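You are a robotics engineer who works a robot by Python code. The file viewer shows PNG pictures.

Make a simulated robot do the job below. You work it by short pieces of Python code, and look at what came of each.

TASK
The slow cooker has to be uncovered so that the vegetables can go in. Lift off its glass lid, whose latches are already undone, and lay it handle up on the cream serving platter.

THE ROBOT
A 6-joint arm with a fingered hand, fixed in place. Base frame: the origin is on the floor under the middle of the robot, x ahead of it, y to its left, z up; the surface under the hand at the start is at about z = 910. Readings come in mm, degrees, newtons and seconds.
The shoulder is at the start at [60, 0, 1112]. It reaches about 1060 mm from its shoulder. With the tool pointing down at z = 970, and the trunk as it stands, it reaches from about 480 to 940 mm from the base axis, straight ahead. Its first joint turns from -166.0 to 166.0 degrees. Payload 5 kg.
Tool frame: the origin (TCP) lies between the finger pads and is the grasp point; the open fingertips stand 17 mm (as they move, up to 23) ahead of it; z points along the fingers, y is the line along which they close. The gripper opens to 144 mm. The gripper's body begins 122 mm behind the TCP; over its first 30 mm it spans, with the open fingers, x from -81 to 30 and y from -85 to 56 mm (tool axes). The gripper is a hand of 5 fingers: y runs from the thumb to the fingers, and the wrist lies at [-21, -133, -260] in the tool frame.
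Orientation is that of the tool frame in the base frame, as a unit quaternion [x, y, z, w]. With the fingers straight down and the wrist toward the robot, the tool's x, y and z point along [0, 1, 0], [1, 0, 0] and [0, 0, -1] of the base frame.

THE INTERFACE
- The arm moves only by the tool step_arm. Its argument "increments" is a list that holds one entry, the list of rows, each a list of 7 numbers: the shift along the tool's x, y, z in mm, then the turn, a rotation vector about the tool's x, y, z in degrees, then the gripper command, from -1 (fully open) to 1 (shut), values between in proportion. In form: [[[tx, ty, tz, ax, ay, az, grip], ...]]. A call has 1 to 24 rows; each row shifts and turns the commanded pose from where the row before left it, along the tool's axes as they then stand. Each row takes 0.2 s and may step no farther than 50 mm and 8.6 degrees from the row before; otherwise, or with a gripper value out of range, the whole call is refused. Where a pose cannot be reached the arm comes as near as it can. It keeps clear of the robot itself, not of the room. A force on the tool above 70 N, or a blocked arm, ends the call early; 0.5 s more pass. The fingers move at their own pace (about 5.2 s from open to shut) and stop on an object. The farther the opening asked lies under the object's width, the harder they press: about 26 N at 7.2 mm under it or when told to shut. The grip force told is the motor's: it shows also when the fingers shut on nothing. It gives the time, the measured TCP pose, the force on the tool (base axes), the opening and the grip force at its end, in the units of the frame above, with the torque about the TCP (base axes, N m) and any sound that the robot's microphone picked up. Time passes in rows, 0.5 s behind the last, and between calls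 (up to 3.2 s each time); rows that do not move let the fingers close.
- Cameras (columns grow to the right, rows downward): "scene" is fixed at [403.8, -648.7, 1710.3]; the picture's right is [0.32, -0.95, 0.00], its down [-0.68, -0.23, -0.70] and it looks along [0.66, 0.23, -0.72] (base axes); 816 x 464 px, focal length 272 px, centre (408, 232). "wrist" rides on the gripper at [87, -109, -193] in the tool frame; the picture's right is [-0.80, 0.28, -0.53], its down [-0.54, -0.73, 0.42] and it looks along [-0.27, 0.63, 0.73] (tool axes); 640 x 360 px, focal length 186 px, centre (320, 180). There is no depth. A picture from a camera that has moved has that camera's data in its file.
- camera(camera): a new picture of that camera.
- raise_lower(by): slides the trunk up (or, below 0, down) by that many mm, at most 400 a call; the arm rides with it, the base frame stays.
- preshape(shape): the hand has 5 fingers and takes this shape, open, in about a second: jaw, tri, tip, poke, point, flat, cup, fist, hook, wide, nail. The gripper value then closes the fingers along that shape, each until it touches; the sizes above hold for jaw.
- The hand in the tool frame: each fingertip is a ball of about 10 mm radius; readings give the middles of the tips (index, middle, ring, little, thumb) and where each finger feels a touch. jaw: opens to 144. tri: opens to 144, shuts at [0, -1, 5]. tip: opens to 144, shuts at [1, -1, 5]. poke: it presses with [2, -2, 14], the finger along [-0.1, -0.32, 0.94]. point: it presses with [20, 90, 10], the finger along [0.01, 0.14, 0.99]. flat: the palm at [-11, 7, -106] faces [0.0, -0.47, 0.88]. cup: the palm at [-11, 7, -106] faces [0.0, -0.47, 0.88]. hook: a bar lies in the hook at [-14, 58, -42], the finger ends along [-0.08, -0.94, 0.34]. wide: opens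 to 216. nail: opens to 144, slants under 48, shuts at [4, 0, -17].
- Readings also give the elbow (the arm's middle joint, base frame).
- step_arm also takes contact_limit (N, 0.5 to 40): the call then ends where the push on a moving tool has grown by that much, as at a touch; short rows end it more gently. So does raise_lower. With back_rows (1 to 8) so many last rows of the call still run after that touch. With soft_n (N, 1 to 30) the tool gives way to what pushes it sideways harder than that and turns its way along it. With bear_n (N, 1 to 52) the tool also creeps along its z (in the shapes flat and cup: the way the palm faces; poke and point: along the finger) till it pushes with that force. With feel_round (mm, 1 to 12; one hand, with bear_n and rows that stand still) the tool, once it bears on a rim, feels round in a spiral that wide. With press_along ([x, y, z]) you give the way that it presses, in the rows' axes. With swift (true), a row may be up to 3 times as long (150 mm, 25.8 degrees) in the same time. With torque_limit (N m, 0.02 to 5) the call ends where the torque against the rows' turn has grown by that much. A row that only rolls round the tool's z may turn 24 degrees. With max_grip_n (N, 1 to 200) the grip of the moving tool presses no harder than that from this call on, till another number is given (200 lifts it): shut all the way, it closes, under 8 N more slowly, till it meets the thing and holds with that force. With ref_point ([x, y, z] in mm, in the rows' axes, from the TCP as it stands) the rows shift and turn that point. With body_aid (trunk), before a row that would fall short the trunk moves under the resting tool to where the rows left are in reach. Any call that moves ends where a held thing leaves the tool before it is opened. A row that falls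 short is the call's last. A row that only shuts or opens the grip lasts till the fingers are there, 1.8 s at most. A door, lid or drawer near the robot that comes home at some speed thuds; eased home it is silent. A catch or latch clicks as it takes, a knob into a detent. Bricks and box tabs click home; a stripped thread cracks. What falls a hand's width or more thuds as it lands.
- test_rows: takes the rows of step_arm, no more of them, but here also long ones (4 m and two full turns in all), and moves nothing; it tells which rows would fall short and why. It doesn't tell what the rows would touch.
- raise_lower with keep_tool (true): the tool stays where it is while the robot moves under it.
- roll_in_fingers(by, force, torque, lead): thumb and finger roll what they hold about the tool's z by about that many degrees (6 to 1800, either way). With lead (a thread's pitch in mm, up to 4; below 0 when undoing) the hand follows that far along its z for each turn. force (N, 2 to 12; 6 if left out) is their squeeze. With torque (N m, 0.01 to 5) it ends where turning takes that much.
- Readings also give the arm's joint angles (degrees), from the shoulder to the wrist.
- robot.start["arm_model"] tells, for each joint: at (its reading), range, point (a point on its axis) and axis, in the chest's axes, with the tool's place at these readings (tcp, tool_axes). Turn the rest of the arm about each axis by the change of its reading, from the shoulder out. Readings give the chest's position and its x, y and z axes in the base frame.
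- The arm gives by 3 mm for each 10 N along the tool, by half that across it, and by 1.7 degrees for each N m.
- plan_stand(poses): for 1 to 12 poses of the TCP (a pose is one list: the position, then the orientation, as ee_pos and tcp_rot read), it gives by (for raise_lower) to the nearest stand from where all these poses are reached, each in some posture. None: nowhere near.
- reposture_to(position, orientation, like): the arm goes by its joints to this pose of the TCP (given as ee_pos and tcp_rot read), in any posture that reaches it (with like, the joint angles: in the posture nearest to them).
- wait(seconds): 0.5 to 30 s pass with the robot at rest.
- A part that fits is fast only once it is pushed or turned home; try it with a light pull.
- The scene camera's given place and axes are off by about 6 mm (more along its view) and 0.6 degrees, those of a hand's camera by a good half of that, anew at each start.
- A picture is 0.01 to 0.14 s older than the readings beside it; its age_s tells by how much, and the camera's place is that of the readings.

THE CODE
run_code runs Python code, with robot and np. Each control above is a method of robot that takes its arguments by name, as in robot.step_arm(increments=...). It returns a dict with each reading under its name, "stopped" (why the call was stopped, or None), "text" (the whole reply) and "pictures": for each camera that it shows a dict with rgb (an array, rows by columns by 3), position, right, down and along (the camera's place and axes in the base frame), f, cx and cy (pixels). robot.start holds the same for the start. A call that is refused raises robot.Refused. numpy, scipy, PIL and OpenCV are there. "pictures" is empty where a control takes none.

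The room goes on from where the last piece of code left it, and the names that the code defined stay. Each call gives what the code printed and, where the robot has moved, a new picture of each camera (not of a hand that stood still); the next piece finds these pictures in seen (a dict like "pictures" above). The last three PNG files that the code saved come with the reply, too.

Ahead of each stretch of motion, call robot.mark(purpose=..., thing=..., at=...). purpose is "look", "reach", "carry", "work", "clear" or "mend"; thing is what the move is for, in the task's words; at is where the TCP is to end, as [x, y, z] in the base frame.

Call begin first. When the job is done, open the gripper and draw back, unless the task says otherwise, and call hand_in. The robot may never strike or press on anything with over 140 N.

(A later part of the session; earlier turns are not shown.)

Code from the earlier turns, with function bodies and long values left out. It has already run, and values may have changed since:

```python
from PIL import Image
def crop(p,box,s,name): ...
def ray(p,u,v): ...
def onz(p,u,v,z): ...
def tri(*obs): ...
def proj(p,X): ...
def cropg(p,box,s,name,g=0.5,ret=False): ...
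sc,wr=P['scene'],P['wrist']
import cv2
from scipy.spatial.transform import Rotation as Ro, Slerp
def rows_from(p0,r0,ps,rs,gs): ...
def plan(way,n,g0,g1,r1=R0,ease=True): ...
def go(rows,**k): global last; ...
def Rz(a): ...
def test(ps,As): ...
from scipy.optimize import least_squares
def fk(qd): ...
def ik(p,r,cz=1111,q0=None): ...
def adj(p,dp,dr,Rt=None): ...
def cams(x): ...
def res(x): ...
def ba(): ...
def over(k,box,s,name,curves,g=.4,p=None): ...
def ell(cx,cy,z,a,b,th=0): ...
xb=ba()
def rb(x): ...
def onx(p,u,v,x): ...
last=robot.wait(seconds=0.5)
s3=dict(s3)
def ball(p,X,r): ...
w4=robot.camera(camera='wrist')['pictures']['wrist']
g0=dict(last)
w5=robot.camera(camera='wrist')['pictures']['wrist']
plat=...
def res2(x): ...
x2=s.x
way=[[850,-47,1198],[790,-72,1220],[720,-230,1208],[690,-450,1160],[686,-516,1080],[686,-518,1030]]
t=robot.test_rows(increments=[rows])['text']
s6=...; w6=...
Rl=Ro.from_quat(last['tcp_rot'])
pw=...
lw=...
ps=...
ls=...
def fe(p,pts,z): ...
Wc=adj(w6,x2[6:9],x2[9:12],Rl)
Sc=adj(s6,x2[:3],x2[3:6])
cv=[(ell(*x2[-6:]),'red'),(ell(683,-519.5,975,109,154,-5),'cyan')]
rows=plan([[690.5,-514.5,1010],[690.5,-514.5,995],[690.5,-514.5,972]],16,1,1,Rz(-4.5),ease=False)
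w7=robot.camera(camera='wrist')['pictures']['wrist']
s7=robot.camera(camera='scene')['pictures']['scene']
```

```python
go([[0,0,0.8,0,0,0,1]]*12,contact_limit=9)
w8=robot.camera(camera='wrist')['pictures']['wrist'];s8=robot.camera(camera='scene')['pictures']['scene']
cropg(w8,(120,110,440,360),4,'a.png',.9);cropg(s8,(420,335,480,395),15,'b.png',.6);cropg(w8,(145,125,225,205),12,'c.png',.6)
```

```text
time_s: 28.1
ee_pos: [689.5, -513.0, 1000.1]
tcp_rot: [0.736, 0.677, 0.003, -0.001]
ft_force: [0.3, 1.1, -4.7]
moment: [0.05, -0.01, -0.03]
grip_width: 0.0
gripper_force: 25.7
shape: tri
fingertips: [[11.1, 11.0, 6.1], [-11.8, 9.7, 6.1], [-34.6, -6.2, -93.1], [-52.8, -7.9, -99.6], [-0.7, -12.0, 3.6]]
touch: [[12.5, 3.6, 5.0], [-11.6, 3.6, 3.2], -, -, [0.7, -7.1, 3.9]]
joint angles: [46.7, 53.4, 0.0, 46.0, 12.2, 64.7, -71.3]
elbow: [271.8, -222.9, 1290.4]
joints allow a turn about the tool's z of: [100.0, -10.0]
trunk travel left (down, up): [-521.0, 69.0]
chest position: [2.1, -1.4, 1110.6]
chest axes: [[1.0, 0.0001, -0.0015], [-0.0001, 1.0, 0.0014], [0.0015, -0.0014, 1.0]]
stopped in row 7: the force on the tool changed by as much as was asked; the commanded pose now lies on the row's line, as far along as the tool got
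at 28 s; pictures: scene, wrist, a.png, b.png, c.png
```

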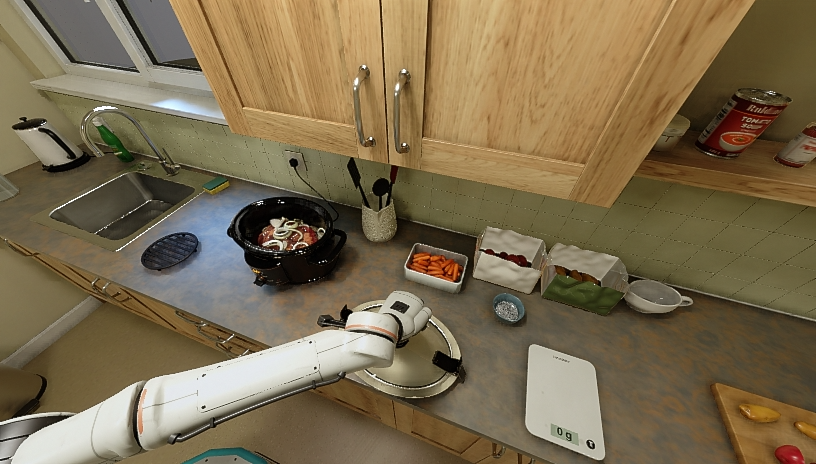

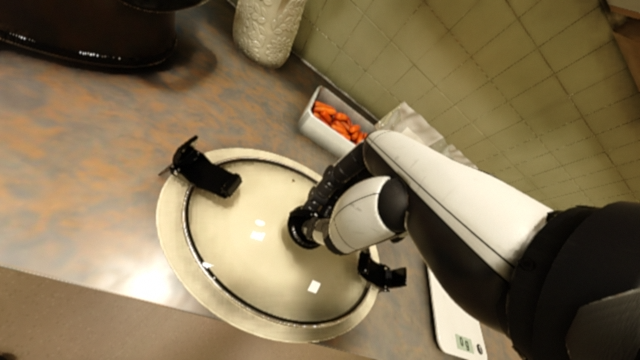

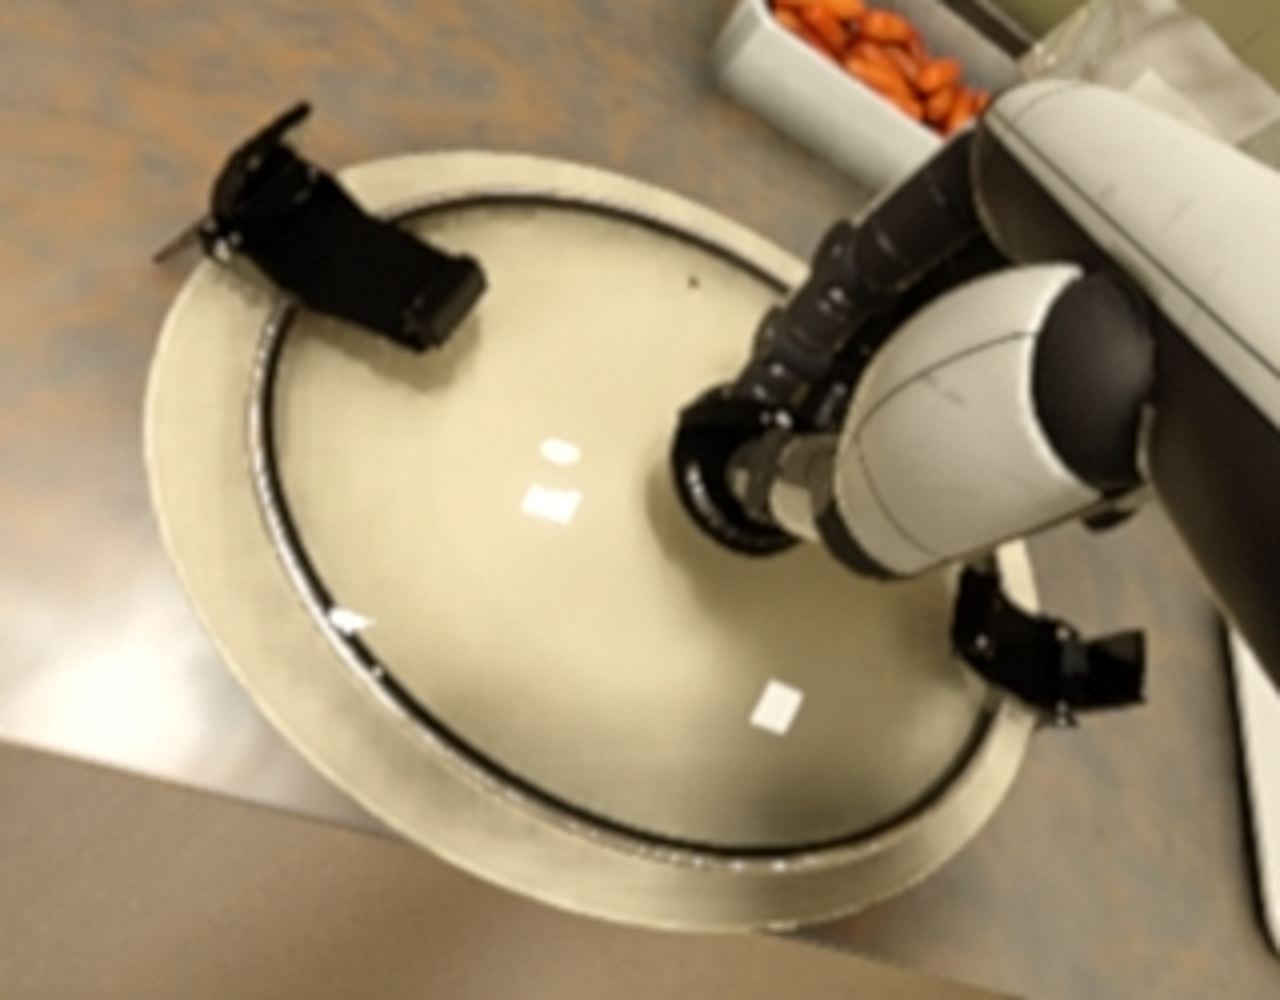

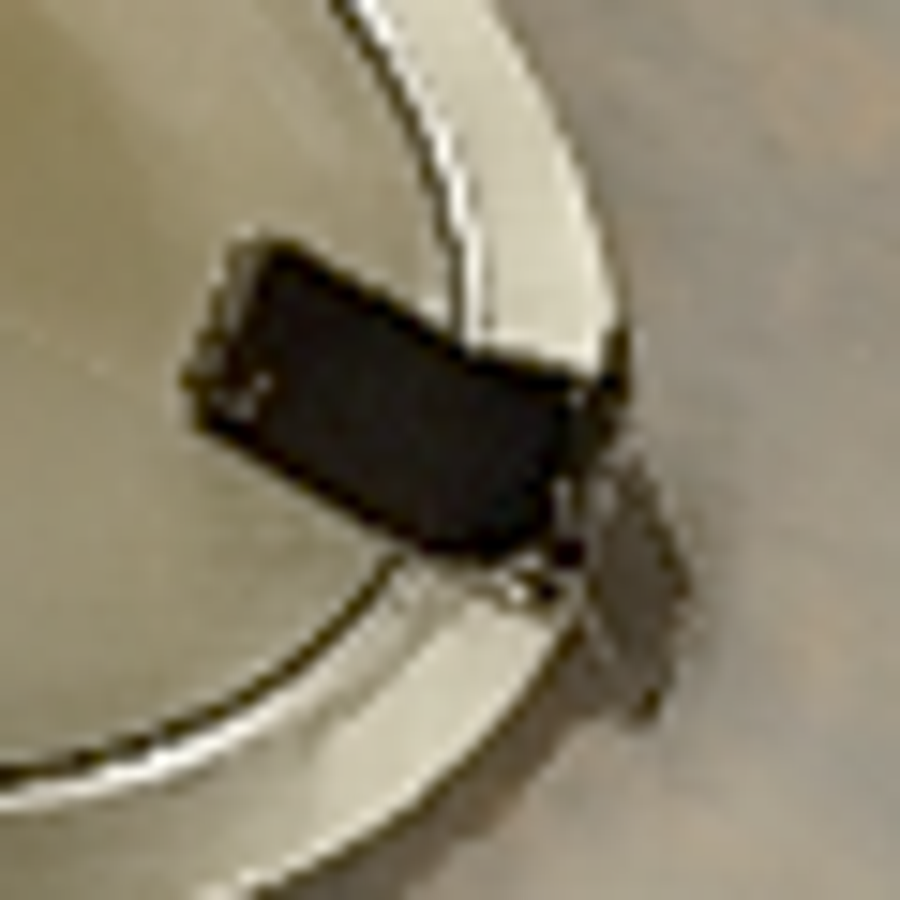

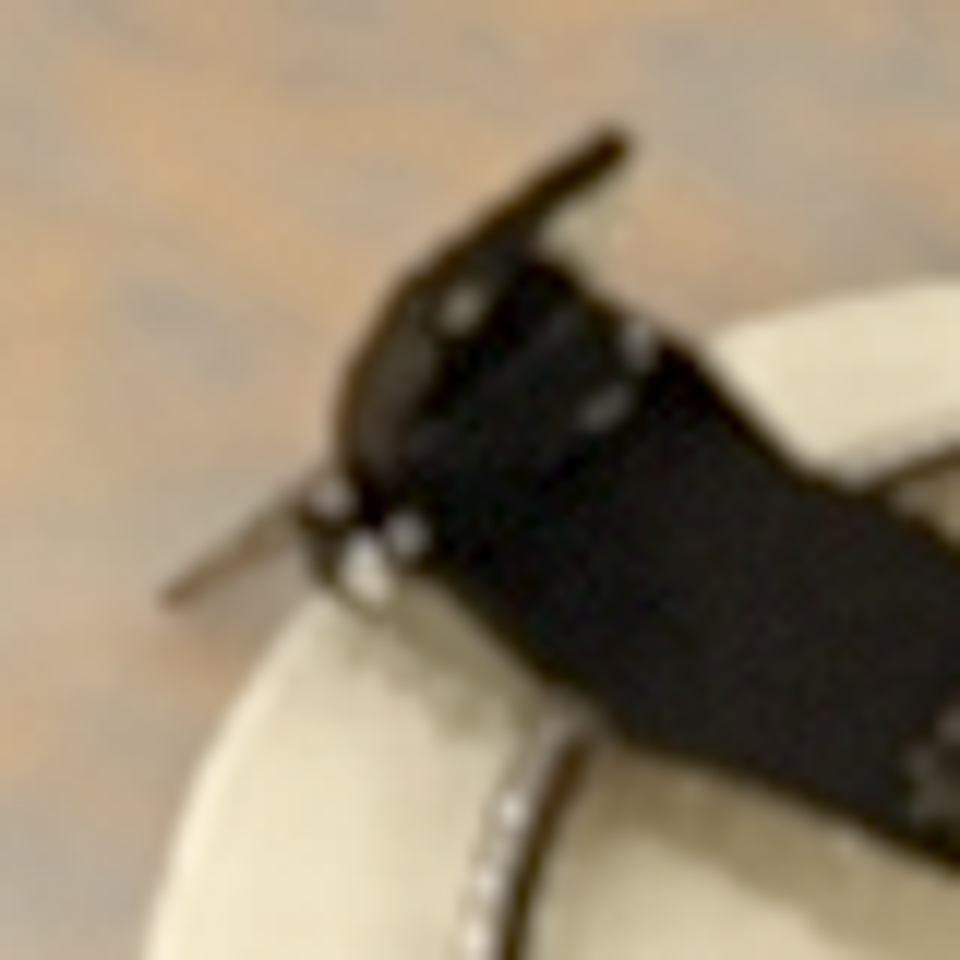

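```python
def avg(c,n=10):
    ps=[robot.camera(camera=c)['pictures'][c] for i in range(n)]
    return dict(ps[-1],rgb=np.mean([np.asarray(p['rgb'],float) for p in ps],0))
w8=avg('wrist');s8=avg('scene')
def side(ims,name):
    W=sum(i.width for i in ims);o=Image.new('RGB',(W,max(i.height for i in ims)));x=0
    for i in ims:o.paste(i,(x,0));x+=i.width
    o.save(name)
side([cropg(w6,(352,245,412,305),12,None,.6),cropg(w8,(352,245,412,305),12,None,.6)],'a.png')
side([cropg(s6,(425,340,480,395),13,None,.7),cropg(s8,(425,340,480,395),13,None,.7)],'b.png')
side([cropg(w6,(150,128,210,198),12,None,.7),cropg(w8,(150,128,210,198),12,None,.7)],'c.png')
```

```text
at 28 s; pictures: a.png, b.png, c.png
```

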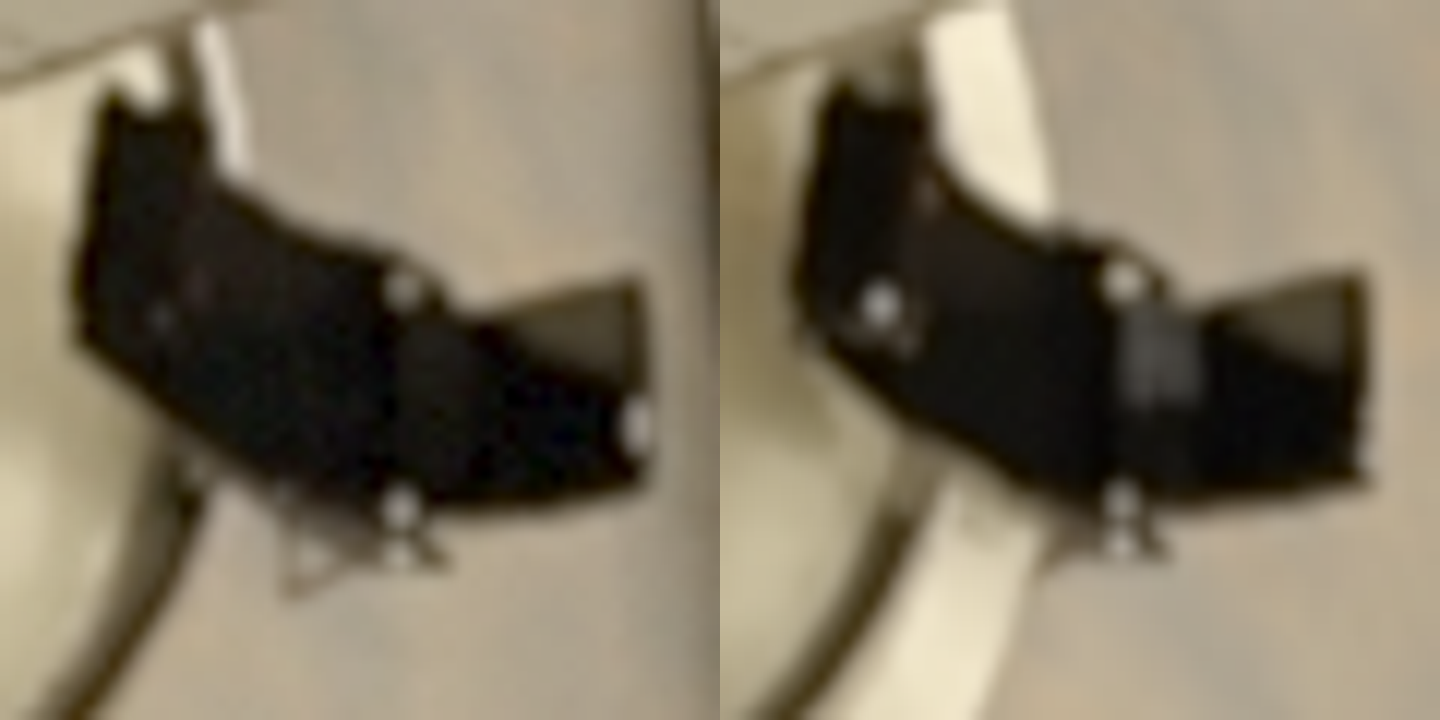

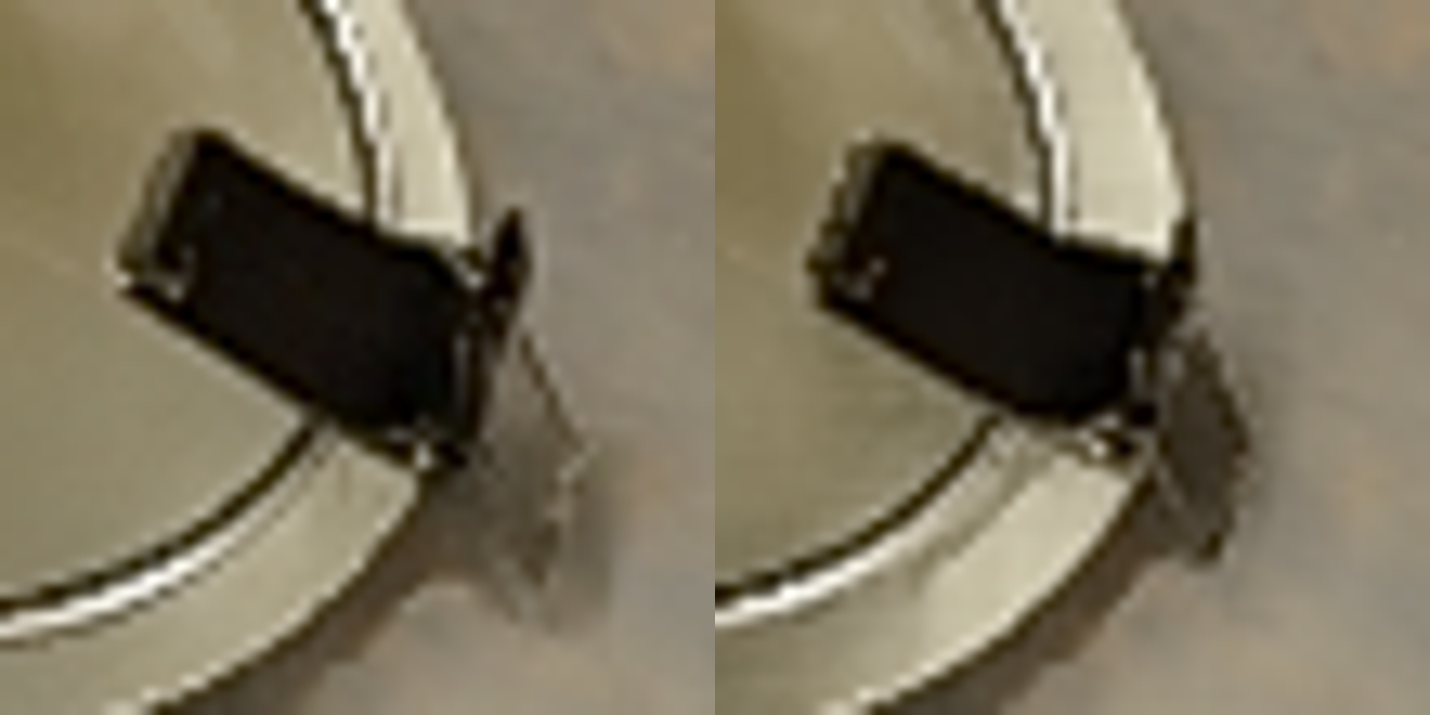

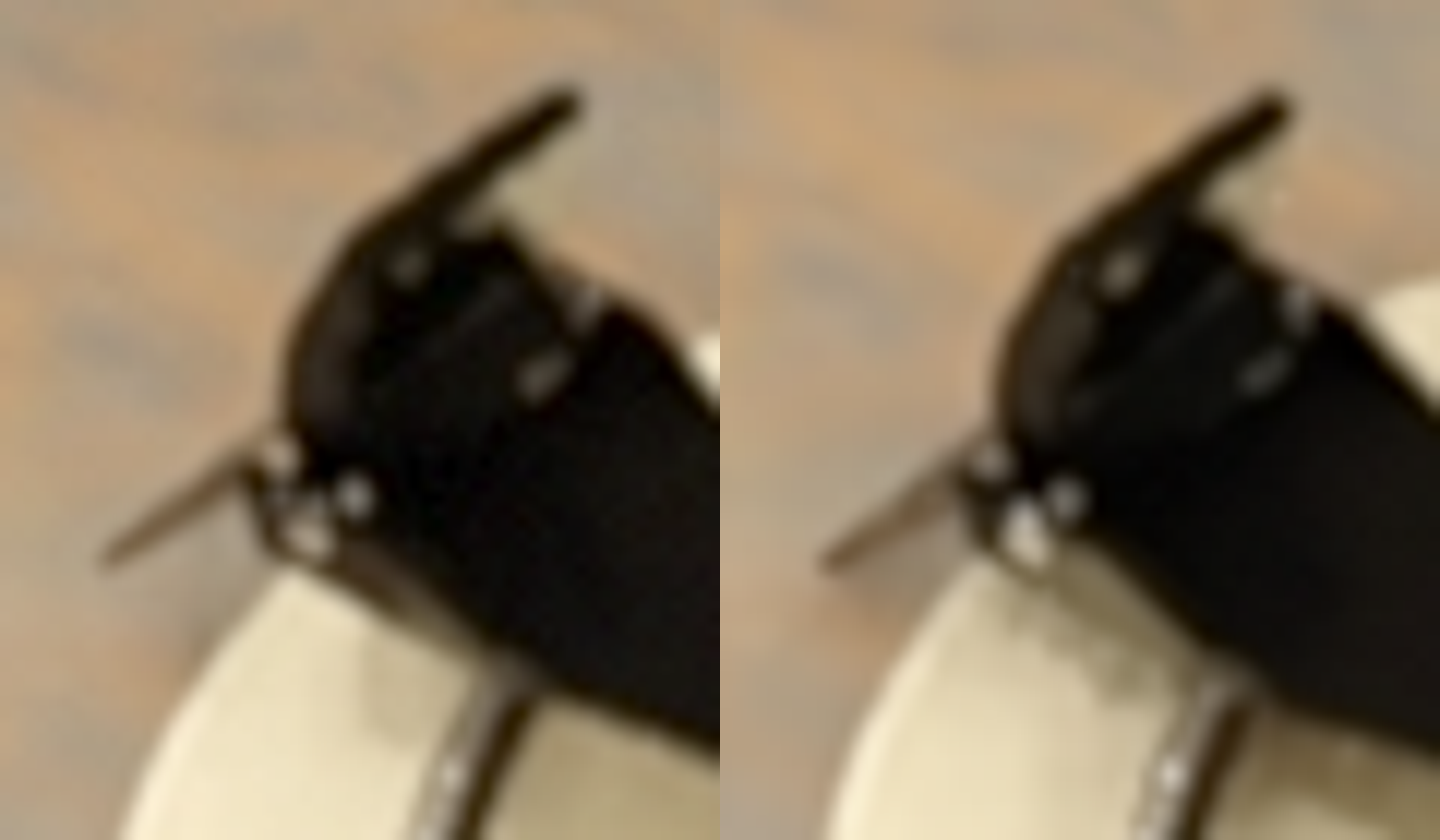

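```python
R6=Ro.from_quat([0.738,0.675,-0.002,-0.001]);R8=Ro.from_quat(last['tcp_rot'])
def ortho(p,z,xr,yr,st=2):
    X,Y=np.meshgrid(np.arange(xr[1],xr[0],-st),np.arange(yr[1],yr[0],-st),indexing='ij')
    uv=proj(p,np.stack([X,Y,X*0+z],-1)).astype(np.float32)-.5
    return cv2.remap(np.asarray(p['rgb'],np.float32),uv[...,0],uv[...,1],cv2.INTER_CUBIC)
def ft(a):
    g=(a[...,0]-a[...,2])/(a.sum(-1)+1);return cv2.GaussianBlur(g,(0,0),1.5)-cv2.GaussianBlur(g,(0,0),8)
for x in (xb,x2):
    W=adj(w6,x[6:9],x[9:12],R6);Sc=adj(s6,x[:3],x[3:6]);W8=adj(w8,x[6:9],x[9:12],R8);S8=adj(s8,x[:3],x[3:6])
    print('wire tip in pose 6',tri((W,352+290/12,245+595/12),(Sc,425+540/13,340+583/13)))
    print('bracket inner near 6',tri((W,352+78/12,245+340/12),(Sc,425+120/13,340+290/13)),'8',tri((W8,352+80/12,245+335/12),(S8,425+100/13,340+303/13)))
    print('lid rim at bracket 8',tri((W8,352+215/12,245+460/12),(S8,425+300/13,340+430/13)))
    for nm,A in(('w6',W),('w8',W8)):
        out=[]
        for z in range(890,932,2):
            a=ft(ortho(A,z,(700,870),(-330,-230)));b=ft(ortho(S8,z,(680,890),(-350,-210)))
            m=cv2.matchTemplate(b,a,cv2.TM_CCOEFF_NORMED);i=np.unravel_index(m.argmax(),m.shape);out.append((z,round(float(m[10,10]),2),round(float(m.max()),2),int(i[0]-10)*2,int(i[1]-10)*2))
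        print(nm,sorted(out,key=lambda t:-t[1])[:4])
    pw8=[(120+u/4,110+v/4) for u,v in[(200,270),(162,335),(144,430),(160,530),(205,630),(275,735),(380,830),(480,882),(600,920),(720,933),(830,921),(920,880),(985,812),(1025,745),(1037,600),(1025,550),(360,165),(460,151),(570,162),(680,205),(780,270)]]
    for z in (920,925,930,935,940): print(z,fe(W,pw,z),fe(W8,pw8,z),fe(Sc,ps+plat['sc'],z))
cropg(w8,(150,140,290,330),7,'a.png',1.6)
cropg(w8,(240,240,400,350),8,'b.png',1.6)
cropg(sc,(330,292,470,404),8,'c.png',3)
```

```text
wire tip in pose 6 (array([ 647.7, -725.7,  928. ]), [np.float64(3.1), np.float64(3.1)])
bracket inner near 6 (array([ 655.6, -633.8,  979. ]), [np.float64(3.0), np.float64(3.0)]) 8 (array([ 663.5, -629.9,  946.5]), [np.float64(3.4), np.float64(3.4)])
lid rim at bracket 8 (array([ 661. , -674.5,  925.8]), [np.float64(4.0), np.float64(4.0)])
w6 [(930, 0.44, 0.54, 6, 2), (918, 0.42, 0.44, 0, -2), (916, 0.34, 0.42, 14, 4), (908, 0.26, 0.64, 8, 0)]
w8 [(900, 0.67, 0.78, 0, -2), (918, 0.52, 0.58, 12, 0), (908, 0.42, 0.48, 16, 2), (930, 0.38, 0.49, 16, 4)]
920 [ 693.  -516.1  258.1  366.5  174.5] [ 691.2 -518.   255.2  375.4  175.6] [ 688.8 -521.4  253.9  365.5  175.7]
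925 [ 691.2 -514.5  253.8  360.5  174.5] [ 689.3 -516.2  250.5  368.5  175.6] [ 687.  -522.2  252.2  363.2  175.7]
930 [ 689.4 -513.   249.6  354.4  174.5] [ 687.4 -514.3  245.9  361.7  175.6] [ 685.2 -523.   250.6  360.9  175.7]
935 [ 687.6 -511.4  245.3  348.4  174.5] [ 685.5 -512.5  241.2  354.8  175.6] [ 683.4 -523.8  249.   358.5  175.7]
940 [ 685.8 -509.9  241.1  342.3  174.5] [ 683.6 -510.7  236.6  348.   175.6] [ 681.5 -524.6  247.4  356.2  175.7]
wire tip in pose 6 (array([ 645.1, -718.9,  941. ]), [np.float64(0.5), np.float64(0.5)])
bracket inner near 6 (array([ 652.6, -628.5,  991.5]), [np.float64(0.8), np.float64(0.8)]) 8 (array([ 660.4, -624.5,  959.2]), [np.float64(1.1), np.float64(1.1)])
lid rim at bracket 8 (array([ 658. , -668.4,  938.6]), [np.float64(1.4), np.float64(1.4)])
w6 [(908, 0.29, 0.43, 4, -2), (912, 0.26, 0.44, -6, -6), (928, 0.23, 0.41, 8, 2), (894, 0.17, 0.42, 18, -8)]
w8 [(924, 0.38, 0.38, -2, 2), (918, 0.35, 0.44, 20, 0), (908, 0.3, 0.57, -2, -4), (926, 0.26, 0.36, -2, -2)]
920 [ 692.2 -515.8  265.5  376.6  174.3] [ 690.5 -518.2  263.2  386.6  175.4] [ 692.2 -514.6  255.4  367.7  175.9]
925 [ 690.4 -514.2  261.2  370.6  174.3] [ 688.6 -516.4  258.6  379.8  175.4] [ 690.3 -515.4  253.8  365.3  175.9]
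930 [ 688.6 -512.7  257.   364.6  174.3] [ 686.7 -514.6  254.   373.   175.4] [ 688.5 -516.3  252.1  363.   175.9]
935 [ 686.8 -511.2  252.7  358.5  174.3] [ 684.8 -512.8  249.3  366.2  175.4] [ 686.6 -517.1  250.5  360.6  175.9]
940 [ 685.  -509.6  248.5  352.5  174.3] [ 682.9 -511.   244.7  359.3  175.4] [ 684.8 -518.   248.9  358.3  175.9]
at 28 s; pictures: a.png, b.png, c.png
```

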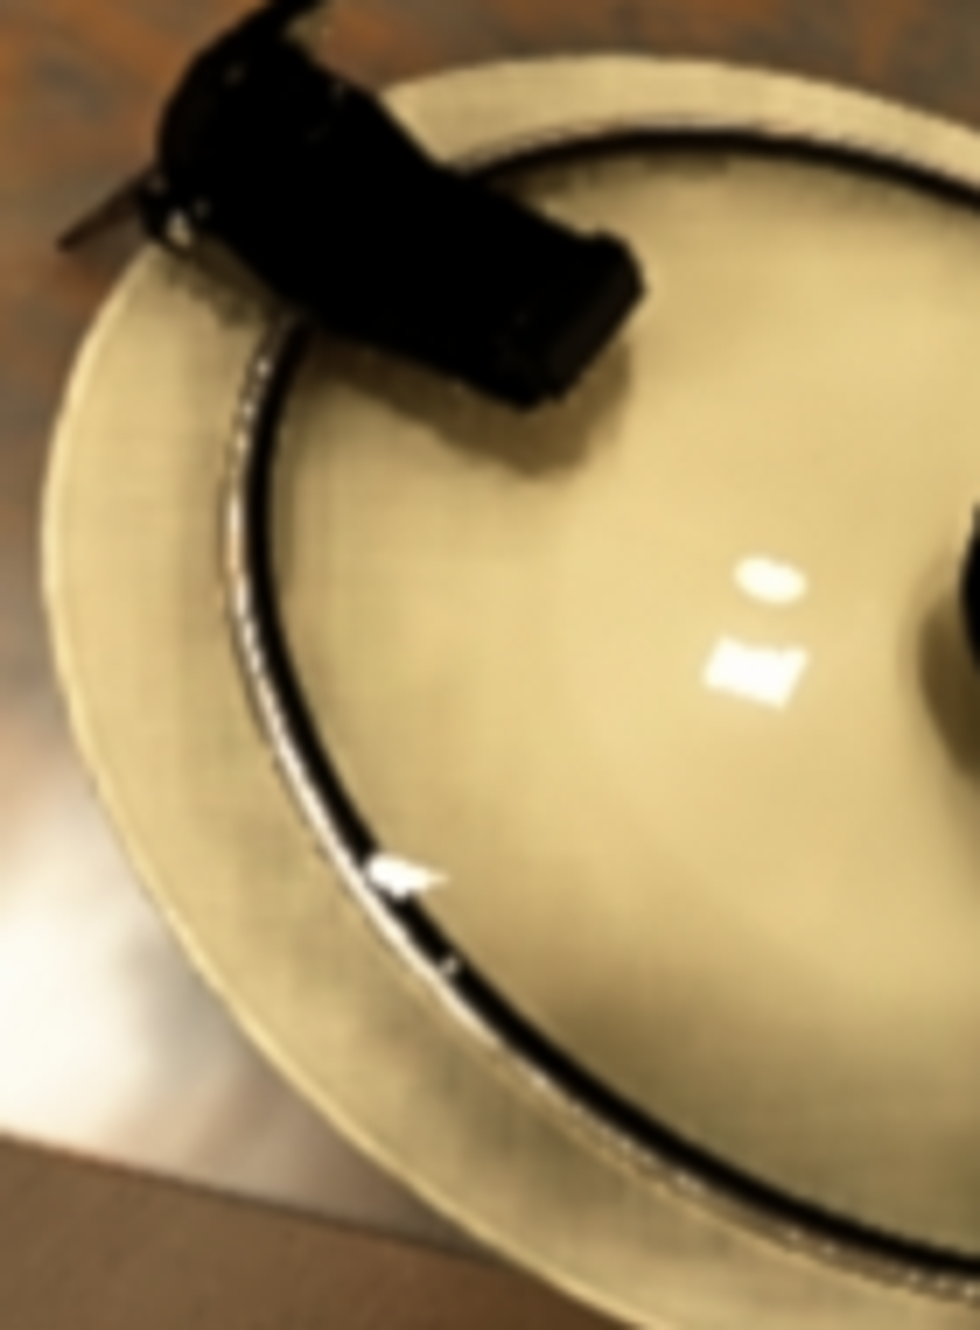

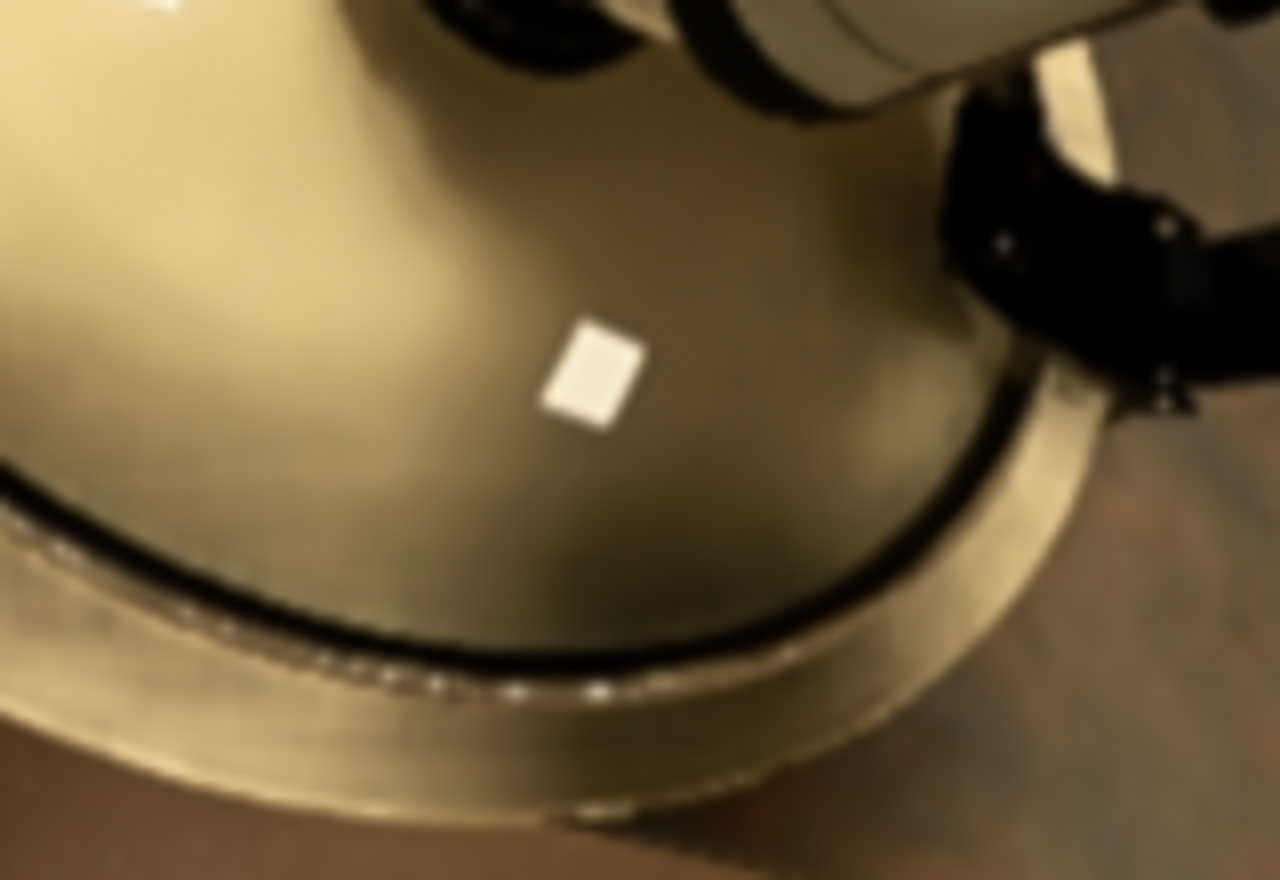

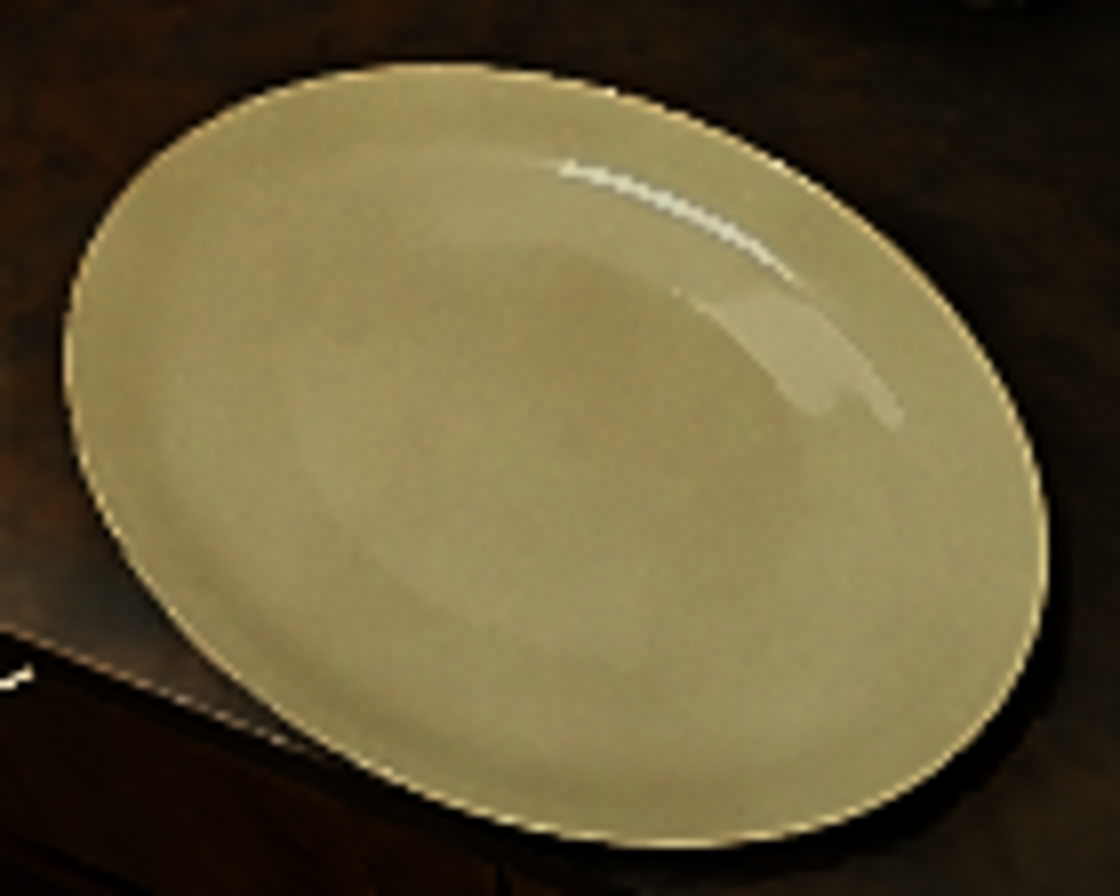

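```python
def ratio(a,b,box,s,lo=.45,hi=1.1):
    A=np.asarray(a['rgb'],float).mean(-1);B=np.asarray(b['rgb'],float).mean(-1)
    r=A/B;r/=np.median(r[330:400,480:520])
    im=Image.fromarray(np.uint8(np.clip((r-lo)/(hi-lo),0,1)*255)).crop(box);return im.resize((im.width*s,im.height*s),Image.BICUBIC).convert('RGB')
side([ratio(s6,s3,(385,310,480,405),8),ratio(s8,s3,(385,310,480,405),8)],'a.png')
from scipy.ndimage import map_coordinates, gaussian_filter1d
def edges(p,X0,cen,rng=5):
    G=np.asarray(p['rgb'],float).mean(-1);uv=proj(p,X0);t=np.gradient(uv,axis=0);n=np.c_[t[:,1],-t[:,0]];n/=np.linalg.norm(n,axis=1)[:,None]
    n*=np.sign(((uv-proj(p,cen))*n).sum(1))[:,None];s=np.arange(-rng-3,rng+.01,.1);out=[]
    for a,b in zip(uv,n):
        q=a+np.outer(s,b)-.5;g=gaussian_filter1d(map_coordinates(G,[q[:,1],q[:,0]],order=3),4,order=1);i=g.argmax();out.append(a+s[i]*b)
    return np.array(out)
def ring(x,a,b,ang): return Ro.from_euler('xyz',x[3:6],degrees=True).apply(np.c_[a*np.cos(ang),b*np.sin(ang),0*ang])+x[:3]
ang=np.radians(np.arange(0,360,2.));ok=((ang>np.radians(25))&(ang<np.radians(68)))|((ang>np.radians(108))&(ang<np.radians(250)))
R4=Ro.from_quat(g0['tcp_rot']);W4=adj(w4,x2[6:9],x2[9:12],R4)
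def rr_(p,E,x,a,b):
    R=Ro.from_euler('xyz',x[3:6],degrees=True);n=R.apply([0,0,1]);out=[]
    for u,v in E:
        o,d=ray(p,u,v);X=R.inv().apply(o+d*((x[:3]-o)@n)/(d@n)-x[:3]);out.append((np.hypot(X[0]/a,X[1]/b)-1)*np.linalg.norm(X))
    return np.array(out)
x0=np.array([864,-46.6,1095.7,0,0,0]);E4=edges(W4,ring(x0,106,151,ang),x0[:3])[ok]
s=least_squares(lambda y:rr_(W4,E4,np.array([y[0],y[1],1095.7,0,0,y[2]]),y[3],y[4]),[864,-46,0,106,151],loss='soft_l1',f_scale=.5);print(s.x,np.std(s.fun));a_,b_=s.x[3:];r4=s.fun
for nm,p,R_,x0 in(('6',w6,R6,[678,-519,975,0,0,-7]),('7',w7,Ro.from_quat([0.735,0.678,0.003,-0.001]),[686,-513,946,0,0,-6]),('8',w8,R8,[685,-512,945,0,0,-6])):
    W=adj(p,x2[6:9],x2[9:12],R_);x0=np.array(x0,float);E=edges(W,ring(x0,103,151,ang),x0[:3])[ok]
    s=least_squares(lambda y:rr_(W,E,y,a_,b_)-gaussian_filter1d(r4,3),x0,loss='soft_l1',f_scale=.5);print(nm,s.x.round(1),np.std(s.fun))
A=cropg(w4,(150,120,420,350),4,None,.5);B=cropg(w8,(150,120,420,350),4,None,1)
Image.merge('RGB',[A.convert('L'),B.convert('L'),B.convert('L')]).save('b.png')
```

```text
code28:3: RuntimeWarning: divide by zero encountered in divide
  r=A/B;r/=np.median(r[330:400,480:520])
code28:3: RuntimeWarning: invalid value encountered in divide
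  r=A/B;r/=np.median(r[330:400,480:520])
code28:4: RuntimeWarning: invalid value encountered in cast
  im=Image.fromarray(np.uint8(np.clip((r-lo)/(hi-lo),0,1)*255)).crop(box);return im.resize((im.width*s,im.height*s),Image.BICUBIC).convert('RGB')
[862.74025222 -49.39338327  -0.09931329 106.69847247 153.31501858] 0.26923777061326637
6 [ 686.4 -516.5 1022.8   27.7   15.2   45.8] 0.21220905035737436
7 [ 694.8 -505.4  996.9   30.2   14.4   54.1] 0.49276710672062485
8 [ 693.9 -507.8  995.5   28.8   14.5   50.6] 0.2741402111235905
at 28 s; pictures: a.png, b.png
```

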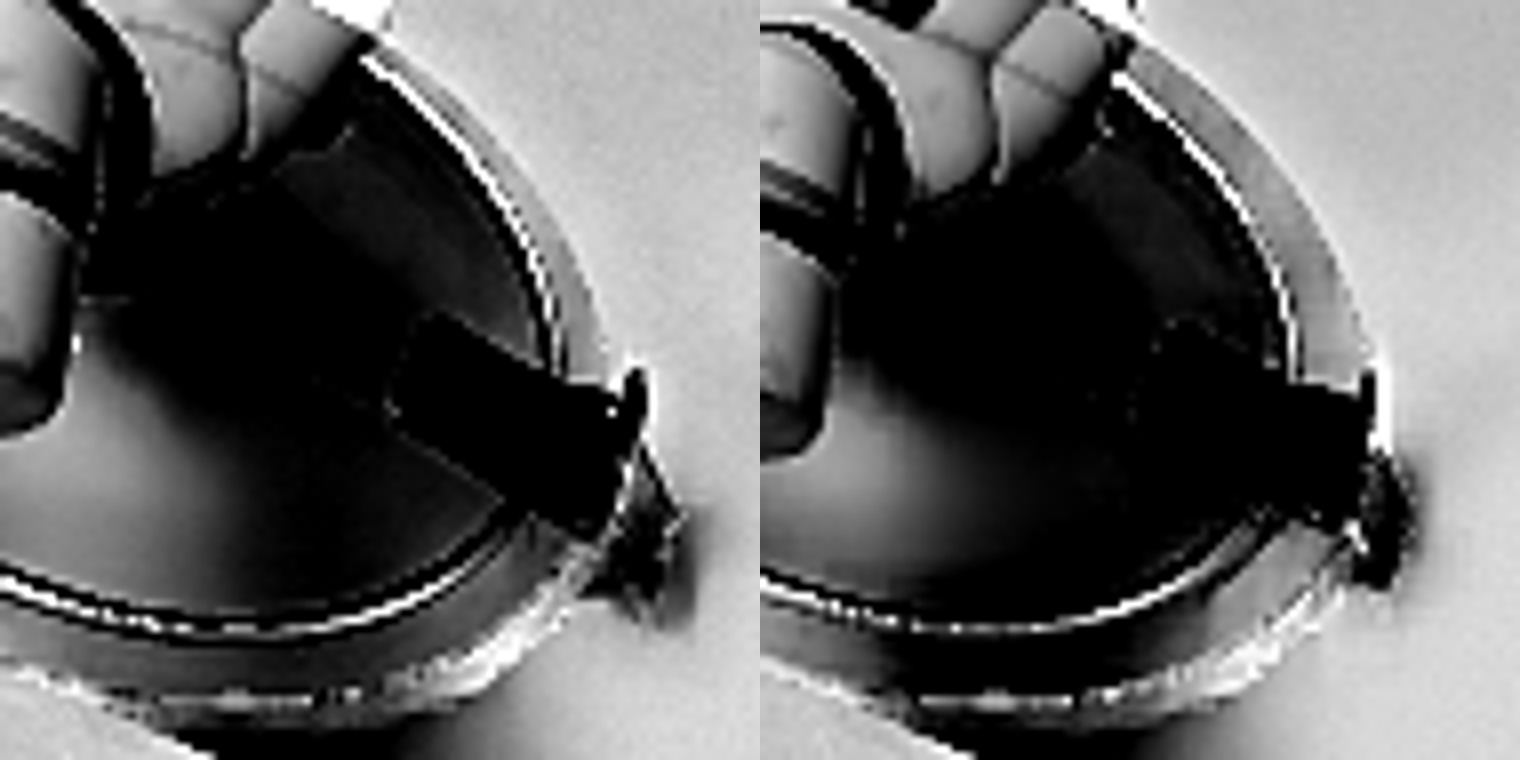

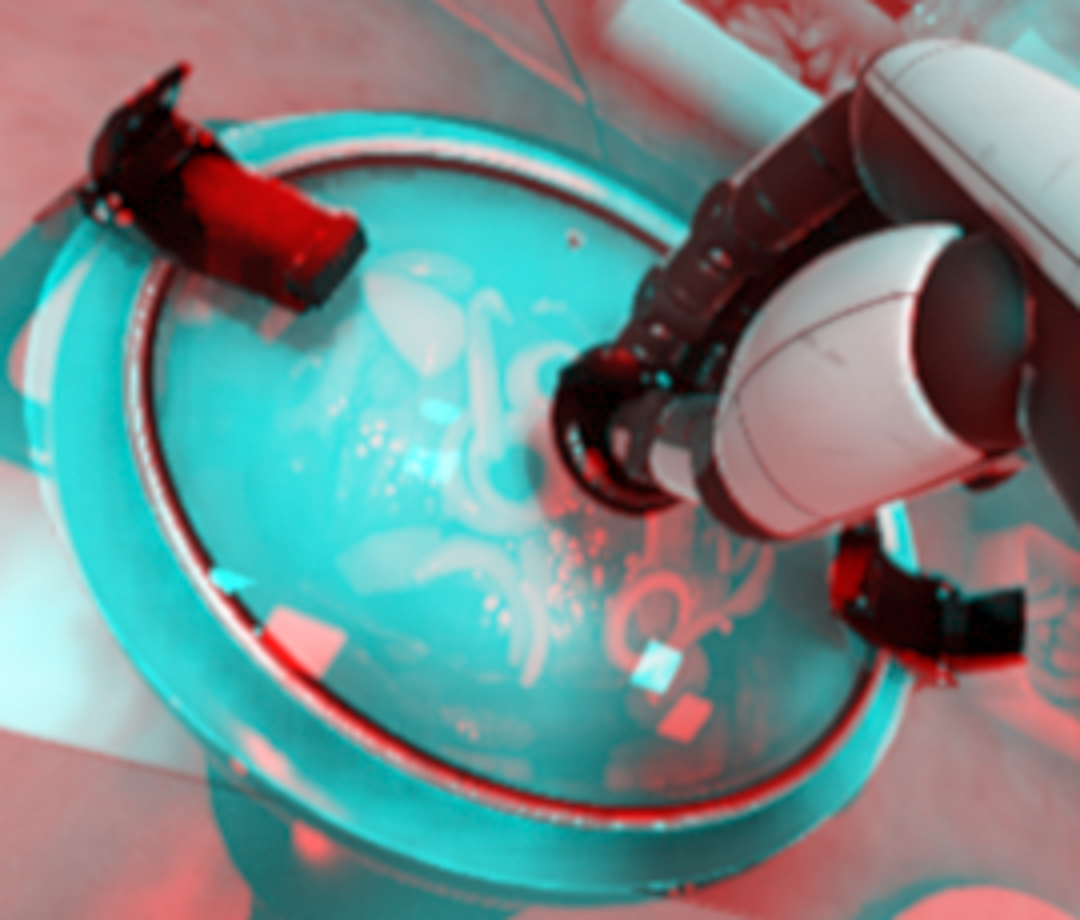

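```python
c4=np.array([862.74,-49.39,1095.7]);piv4=np.array(g0['ee_pos'])+R4.apply([0,-1,4])
def fitlid(p,R_,tcp):
    W=adj(p,x2[6:9],x2[9:12],R_);piv=np.array(tcp)+R_.apply([0,-1,4])
    yaw=(R_*R4.inv()).as_rotvec(degrees=True)[2]
    def X(y): return np.r_[piv+y[3:6]+Ro.from_euler('xyz',y[:3],degrees=True).apply(c4-piv4),y[:3]]
    y0=np.array([0,1.,yaw,0,0,0]);E=edges(W,ring(X(y0),105,152,ang),X(y0)[:3],4)[ok]
    s=least_squares(lambda y:np.r_[(rr_(W,E,X(y),a_,b_)-gaussian_filter1d(r4,3))/1.0,y[3:]/.5],y0,loss='soft_l1');return X(s.x).round(1),s.x[3:].round(1),np.std(s.fun).round(2)
print('4',fitlid(w4,R4,g0['ee_pos']))
print('5',fitlid(w5,Ro.from_quat([0.707,0.707,0.003,0.001]),[864.3,-46.4,1171.8]))
print('6',fitlid(w6,R6,[684.3,-519.9,1030.1]))
print('7',fitlid(w7,Ro.from_quat([0.735,0.678,0.003,-0.001]),[691.4,-513.2,1001.1]))
print('8',fitlid(w8,R8,last['ee_pos']))
side([ratio(s7,s6,(325,290,480,405),5,.7,1.3),ratio(s8,s7,(325,290,480,405),5,.7,1.3)],'a.png')
```

```text
4 (array([ 862.8,  -49.4, 1095.7,    0. ,    0. ,   -0.1]), array([ 0., -0., -0.]), np.float64(0.18))
5 (array([ 861.5,  -49.6, 1116.9,   -1.1,    1.5,   -0.1]), array([ 1.2, -0. , -0.1]), np.float64(0.96))
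6 (array([ 679.5, -520.6,  975.6,    0.8,    3.4,   -5.2]), array([1. , 0.3, 0.3]), np.float64(0.49))
7 (array([ 686.2, -514. ,  946.7,    0.6,    3.3,   -4.6]), array([0.5, 0.3, 0.4]), np.float64(0.62))
8 (array([ 685.8, -514. ,  945.7,    0.4,    1.9,   -4.7]), array([0.8, 0.5, 0.5]), np.float64(0.38))
at 28 s; pictures: a.png
```

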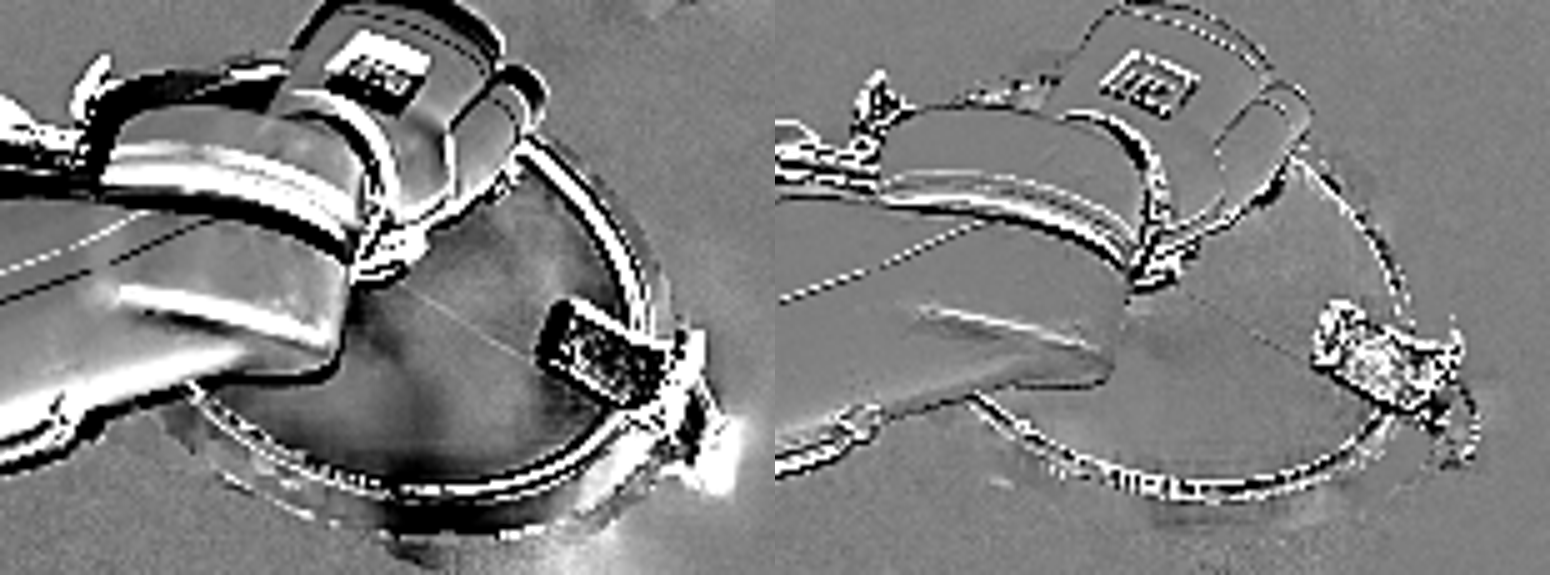

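```python
W8=adj(w8,x2[6:9],x2[9:12],R8);S8=adj(s8,x2[:3],x2[3:6]);S3=adj(s3,x2[:3],x2[3:6]);W6=adj(w6,x2[6:9],x2[9:12],R6)
def prof(p,cen,th,z,rs):
    d=np.array([np.cos(th),np.sin(th),0]);X=np.array([*cen,z])+np.outer(rs,d);uv=proj(p,X)-.5
    return map_coordinates(np.asarray(p['rgb'],float).mean(-1),[uv[:,1],uv[:,0]],order=3)
cen=(687,-515)
def rad(th,a,b): t=th+np.radians(4.6);return 1/np.hypot(np.cos(t)/a,np.sin(t)/b)
for deg in (200,215,225,235,245,250,280,285,60,65):
    th=np.radians(deg);o=[]
    for kind,(a,b),z0 in(('plat',(126,181),933),('gask',(103,149),942)):
        dd=[]
        for z in (z0-4,z0+4):
            rs=rad(th,a,b)+np.arange(-11,11,.1);v=[]
            for p in (W8,S3 if kind=='plat' else S8):
                g=np.mean([prof(p,cen,th+e,z,rs-rad(th,a,b)+rad(th+e,a,b)) for e in np.radians([-2,-1,0,1,2])],0)
                v.append(rs[gaussian_filter1d(g,8,order=1).argmin()] if kind=='plat' else rs[gaussian_filter1d(g,8).argmin()])
            dd.append(v[0]-v[1])
        o.append((kind,round(z0-4+8*dd[0]/(dd[0]-dd[1]+1e-6),1),round((dd[0]-dd[1])/8,2)))
    print(deg,o)
print('counter edge wrist',[onz(W8,120+u/4,110+v/4,910).round() for u,v in[(0,742),(370,830),(780,935),(1020,996)]])
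print('counter edge scene',[onz(S3,300+u/6,260+v/6,910).round() for u,v in[(250,692),(400,748),(700,873),(880,955)]])
ims=[]
for z in (904,910,916):
    a=ortho(W8,z,(560,900),(-780,-230),1);b=ortho(S8,z,(560,900),(-780,-230),1)
    if z==910: Image.fromarray(np.uint8(np.clip(np.vstack([a,b]),0,255))).resize((1100,1360)).save('a.png')
def ft2(a):
    g=(a[...,0]-a[...,2])/(a.sum(-1)+1);return (1000*(cv2.GaussianBlur(g,(0,0),3)-cv2.GaussianBlur(g,(0,0),14))).astype(np.float32)
for xr,yr in(((780,900),(-400,-300)),((835,900),(-560,-430)),((590,650),(-780,-715))):
    print(xr,yr,[(z,round(float(np.corrcoef(ft2(ortho(W8,z,xr,yr,1)).ravel(),ft2(ortho(S3,z,xr,yr,1)).ravel())[0,1]),2)) for z in range(895,931,3)])
```

```text
200 [('plat', np.float64(937.3), np.float64(0.38)), ('gask', np.float64(948.6), np.float64(0.31))]
215 [('plat', np.float64(936.4), np.float64(0.5)), ('gask', np.float64(945.6), np.float64(0.46))]
225 [('plat', np.float64(935.7), np.float64(0.6)), ('gask', np.float64(945.3), np.float64(0.54))]
235 [('plat', np.float64(935.5), np.float64(0.72)), ('gask', np.float64(944.6), np.float64(0.66))]
245 [('plat', np.float64(935.1), np.float64(0.82)), ('gask', np.float64(942.7), np.float64(0.81))]
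250 [('plat', np.float64(935.1), np.float64(0.87)), ('gask', np.float64(941.9), np.float64(0.84))]
280 [('plat', np.float64(935.6), np.float64(0.94)), ('gask', np.float64(938.4), np.float64(0.8))]
285 [('plat', np.float64(936.3), np.float64(0.86)), ('gask', np.float64(954.3), np.float64(0.34))]
60 [('plat', np.float64(1011.0), np.float64(0.05)), ('gask', np.float64(1114.0), np.float64(0.03))]
65 [('plat', np.float64(29600929.0), np.float64(0.0)), ('gask', np.float64(894.6), np.float64(-0.09))]
counter edge wrist [array([ 564., -365.,  910.]), array([ 565., -457.,  910.]), array([ 564., -600.,  910.]), array([ 564., -715.,  910.])]
counter edge scene [array([ 564., -401.,  910.]), array([ 566., -474.,  910.]), array([ 566., -613.,  910.]), array([ 563., -691.,  910.])]
(780, 900) (-400, -300) [(895, 0.54), (898, 0.6), (901, 0.66), (904, 0.71), (907, 0.76), (910, 0.81), (913, 0.82), (916, 0.81), (919, 0.77), (922, 0.71), (925, 0.65), (928, 0.59)]
(835, 900) (-560, -430) [(895, 0.17), (898, 0.26), (901, 0.37), (904, 0.46), (907, 0.54), (910, 0.59), (913, 0.57), (916, 0.52), (919, 0.46), (922, 0.4), (925, 0.3), (928, 0.12)]
(590, 650) (-780, -715) [(895, 0.21), (898, 0.36), (901, 0.61), (904, 0.87), (907, 0.98), (910, 0.92), (913, 0.71), (916, 0.46), (919, 0.26), (922, 0.13), (925, 0.05), (928, -0.0)]
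at 28 s; pictures: a.png
```

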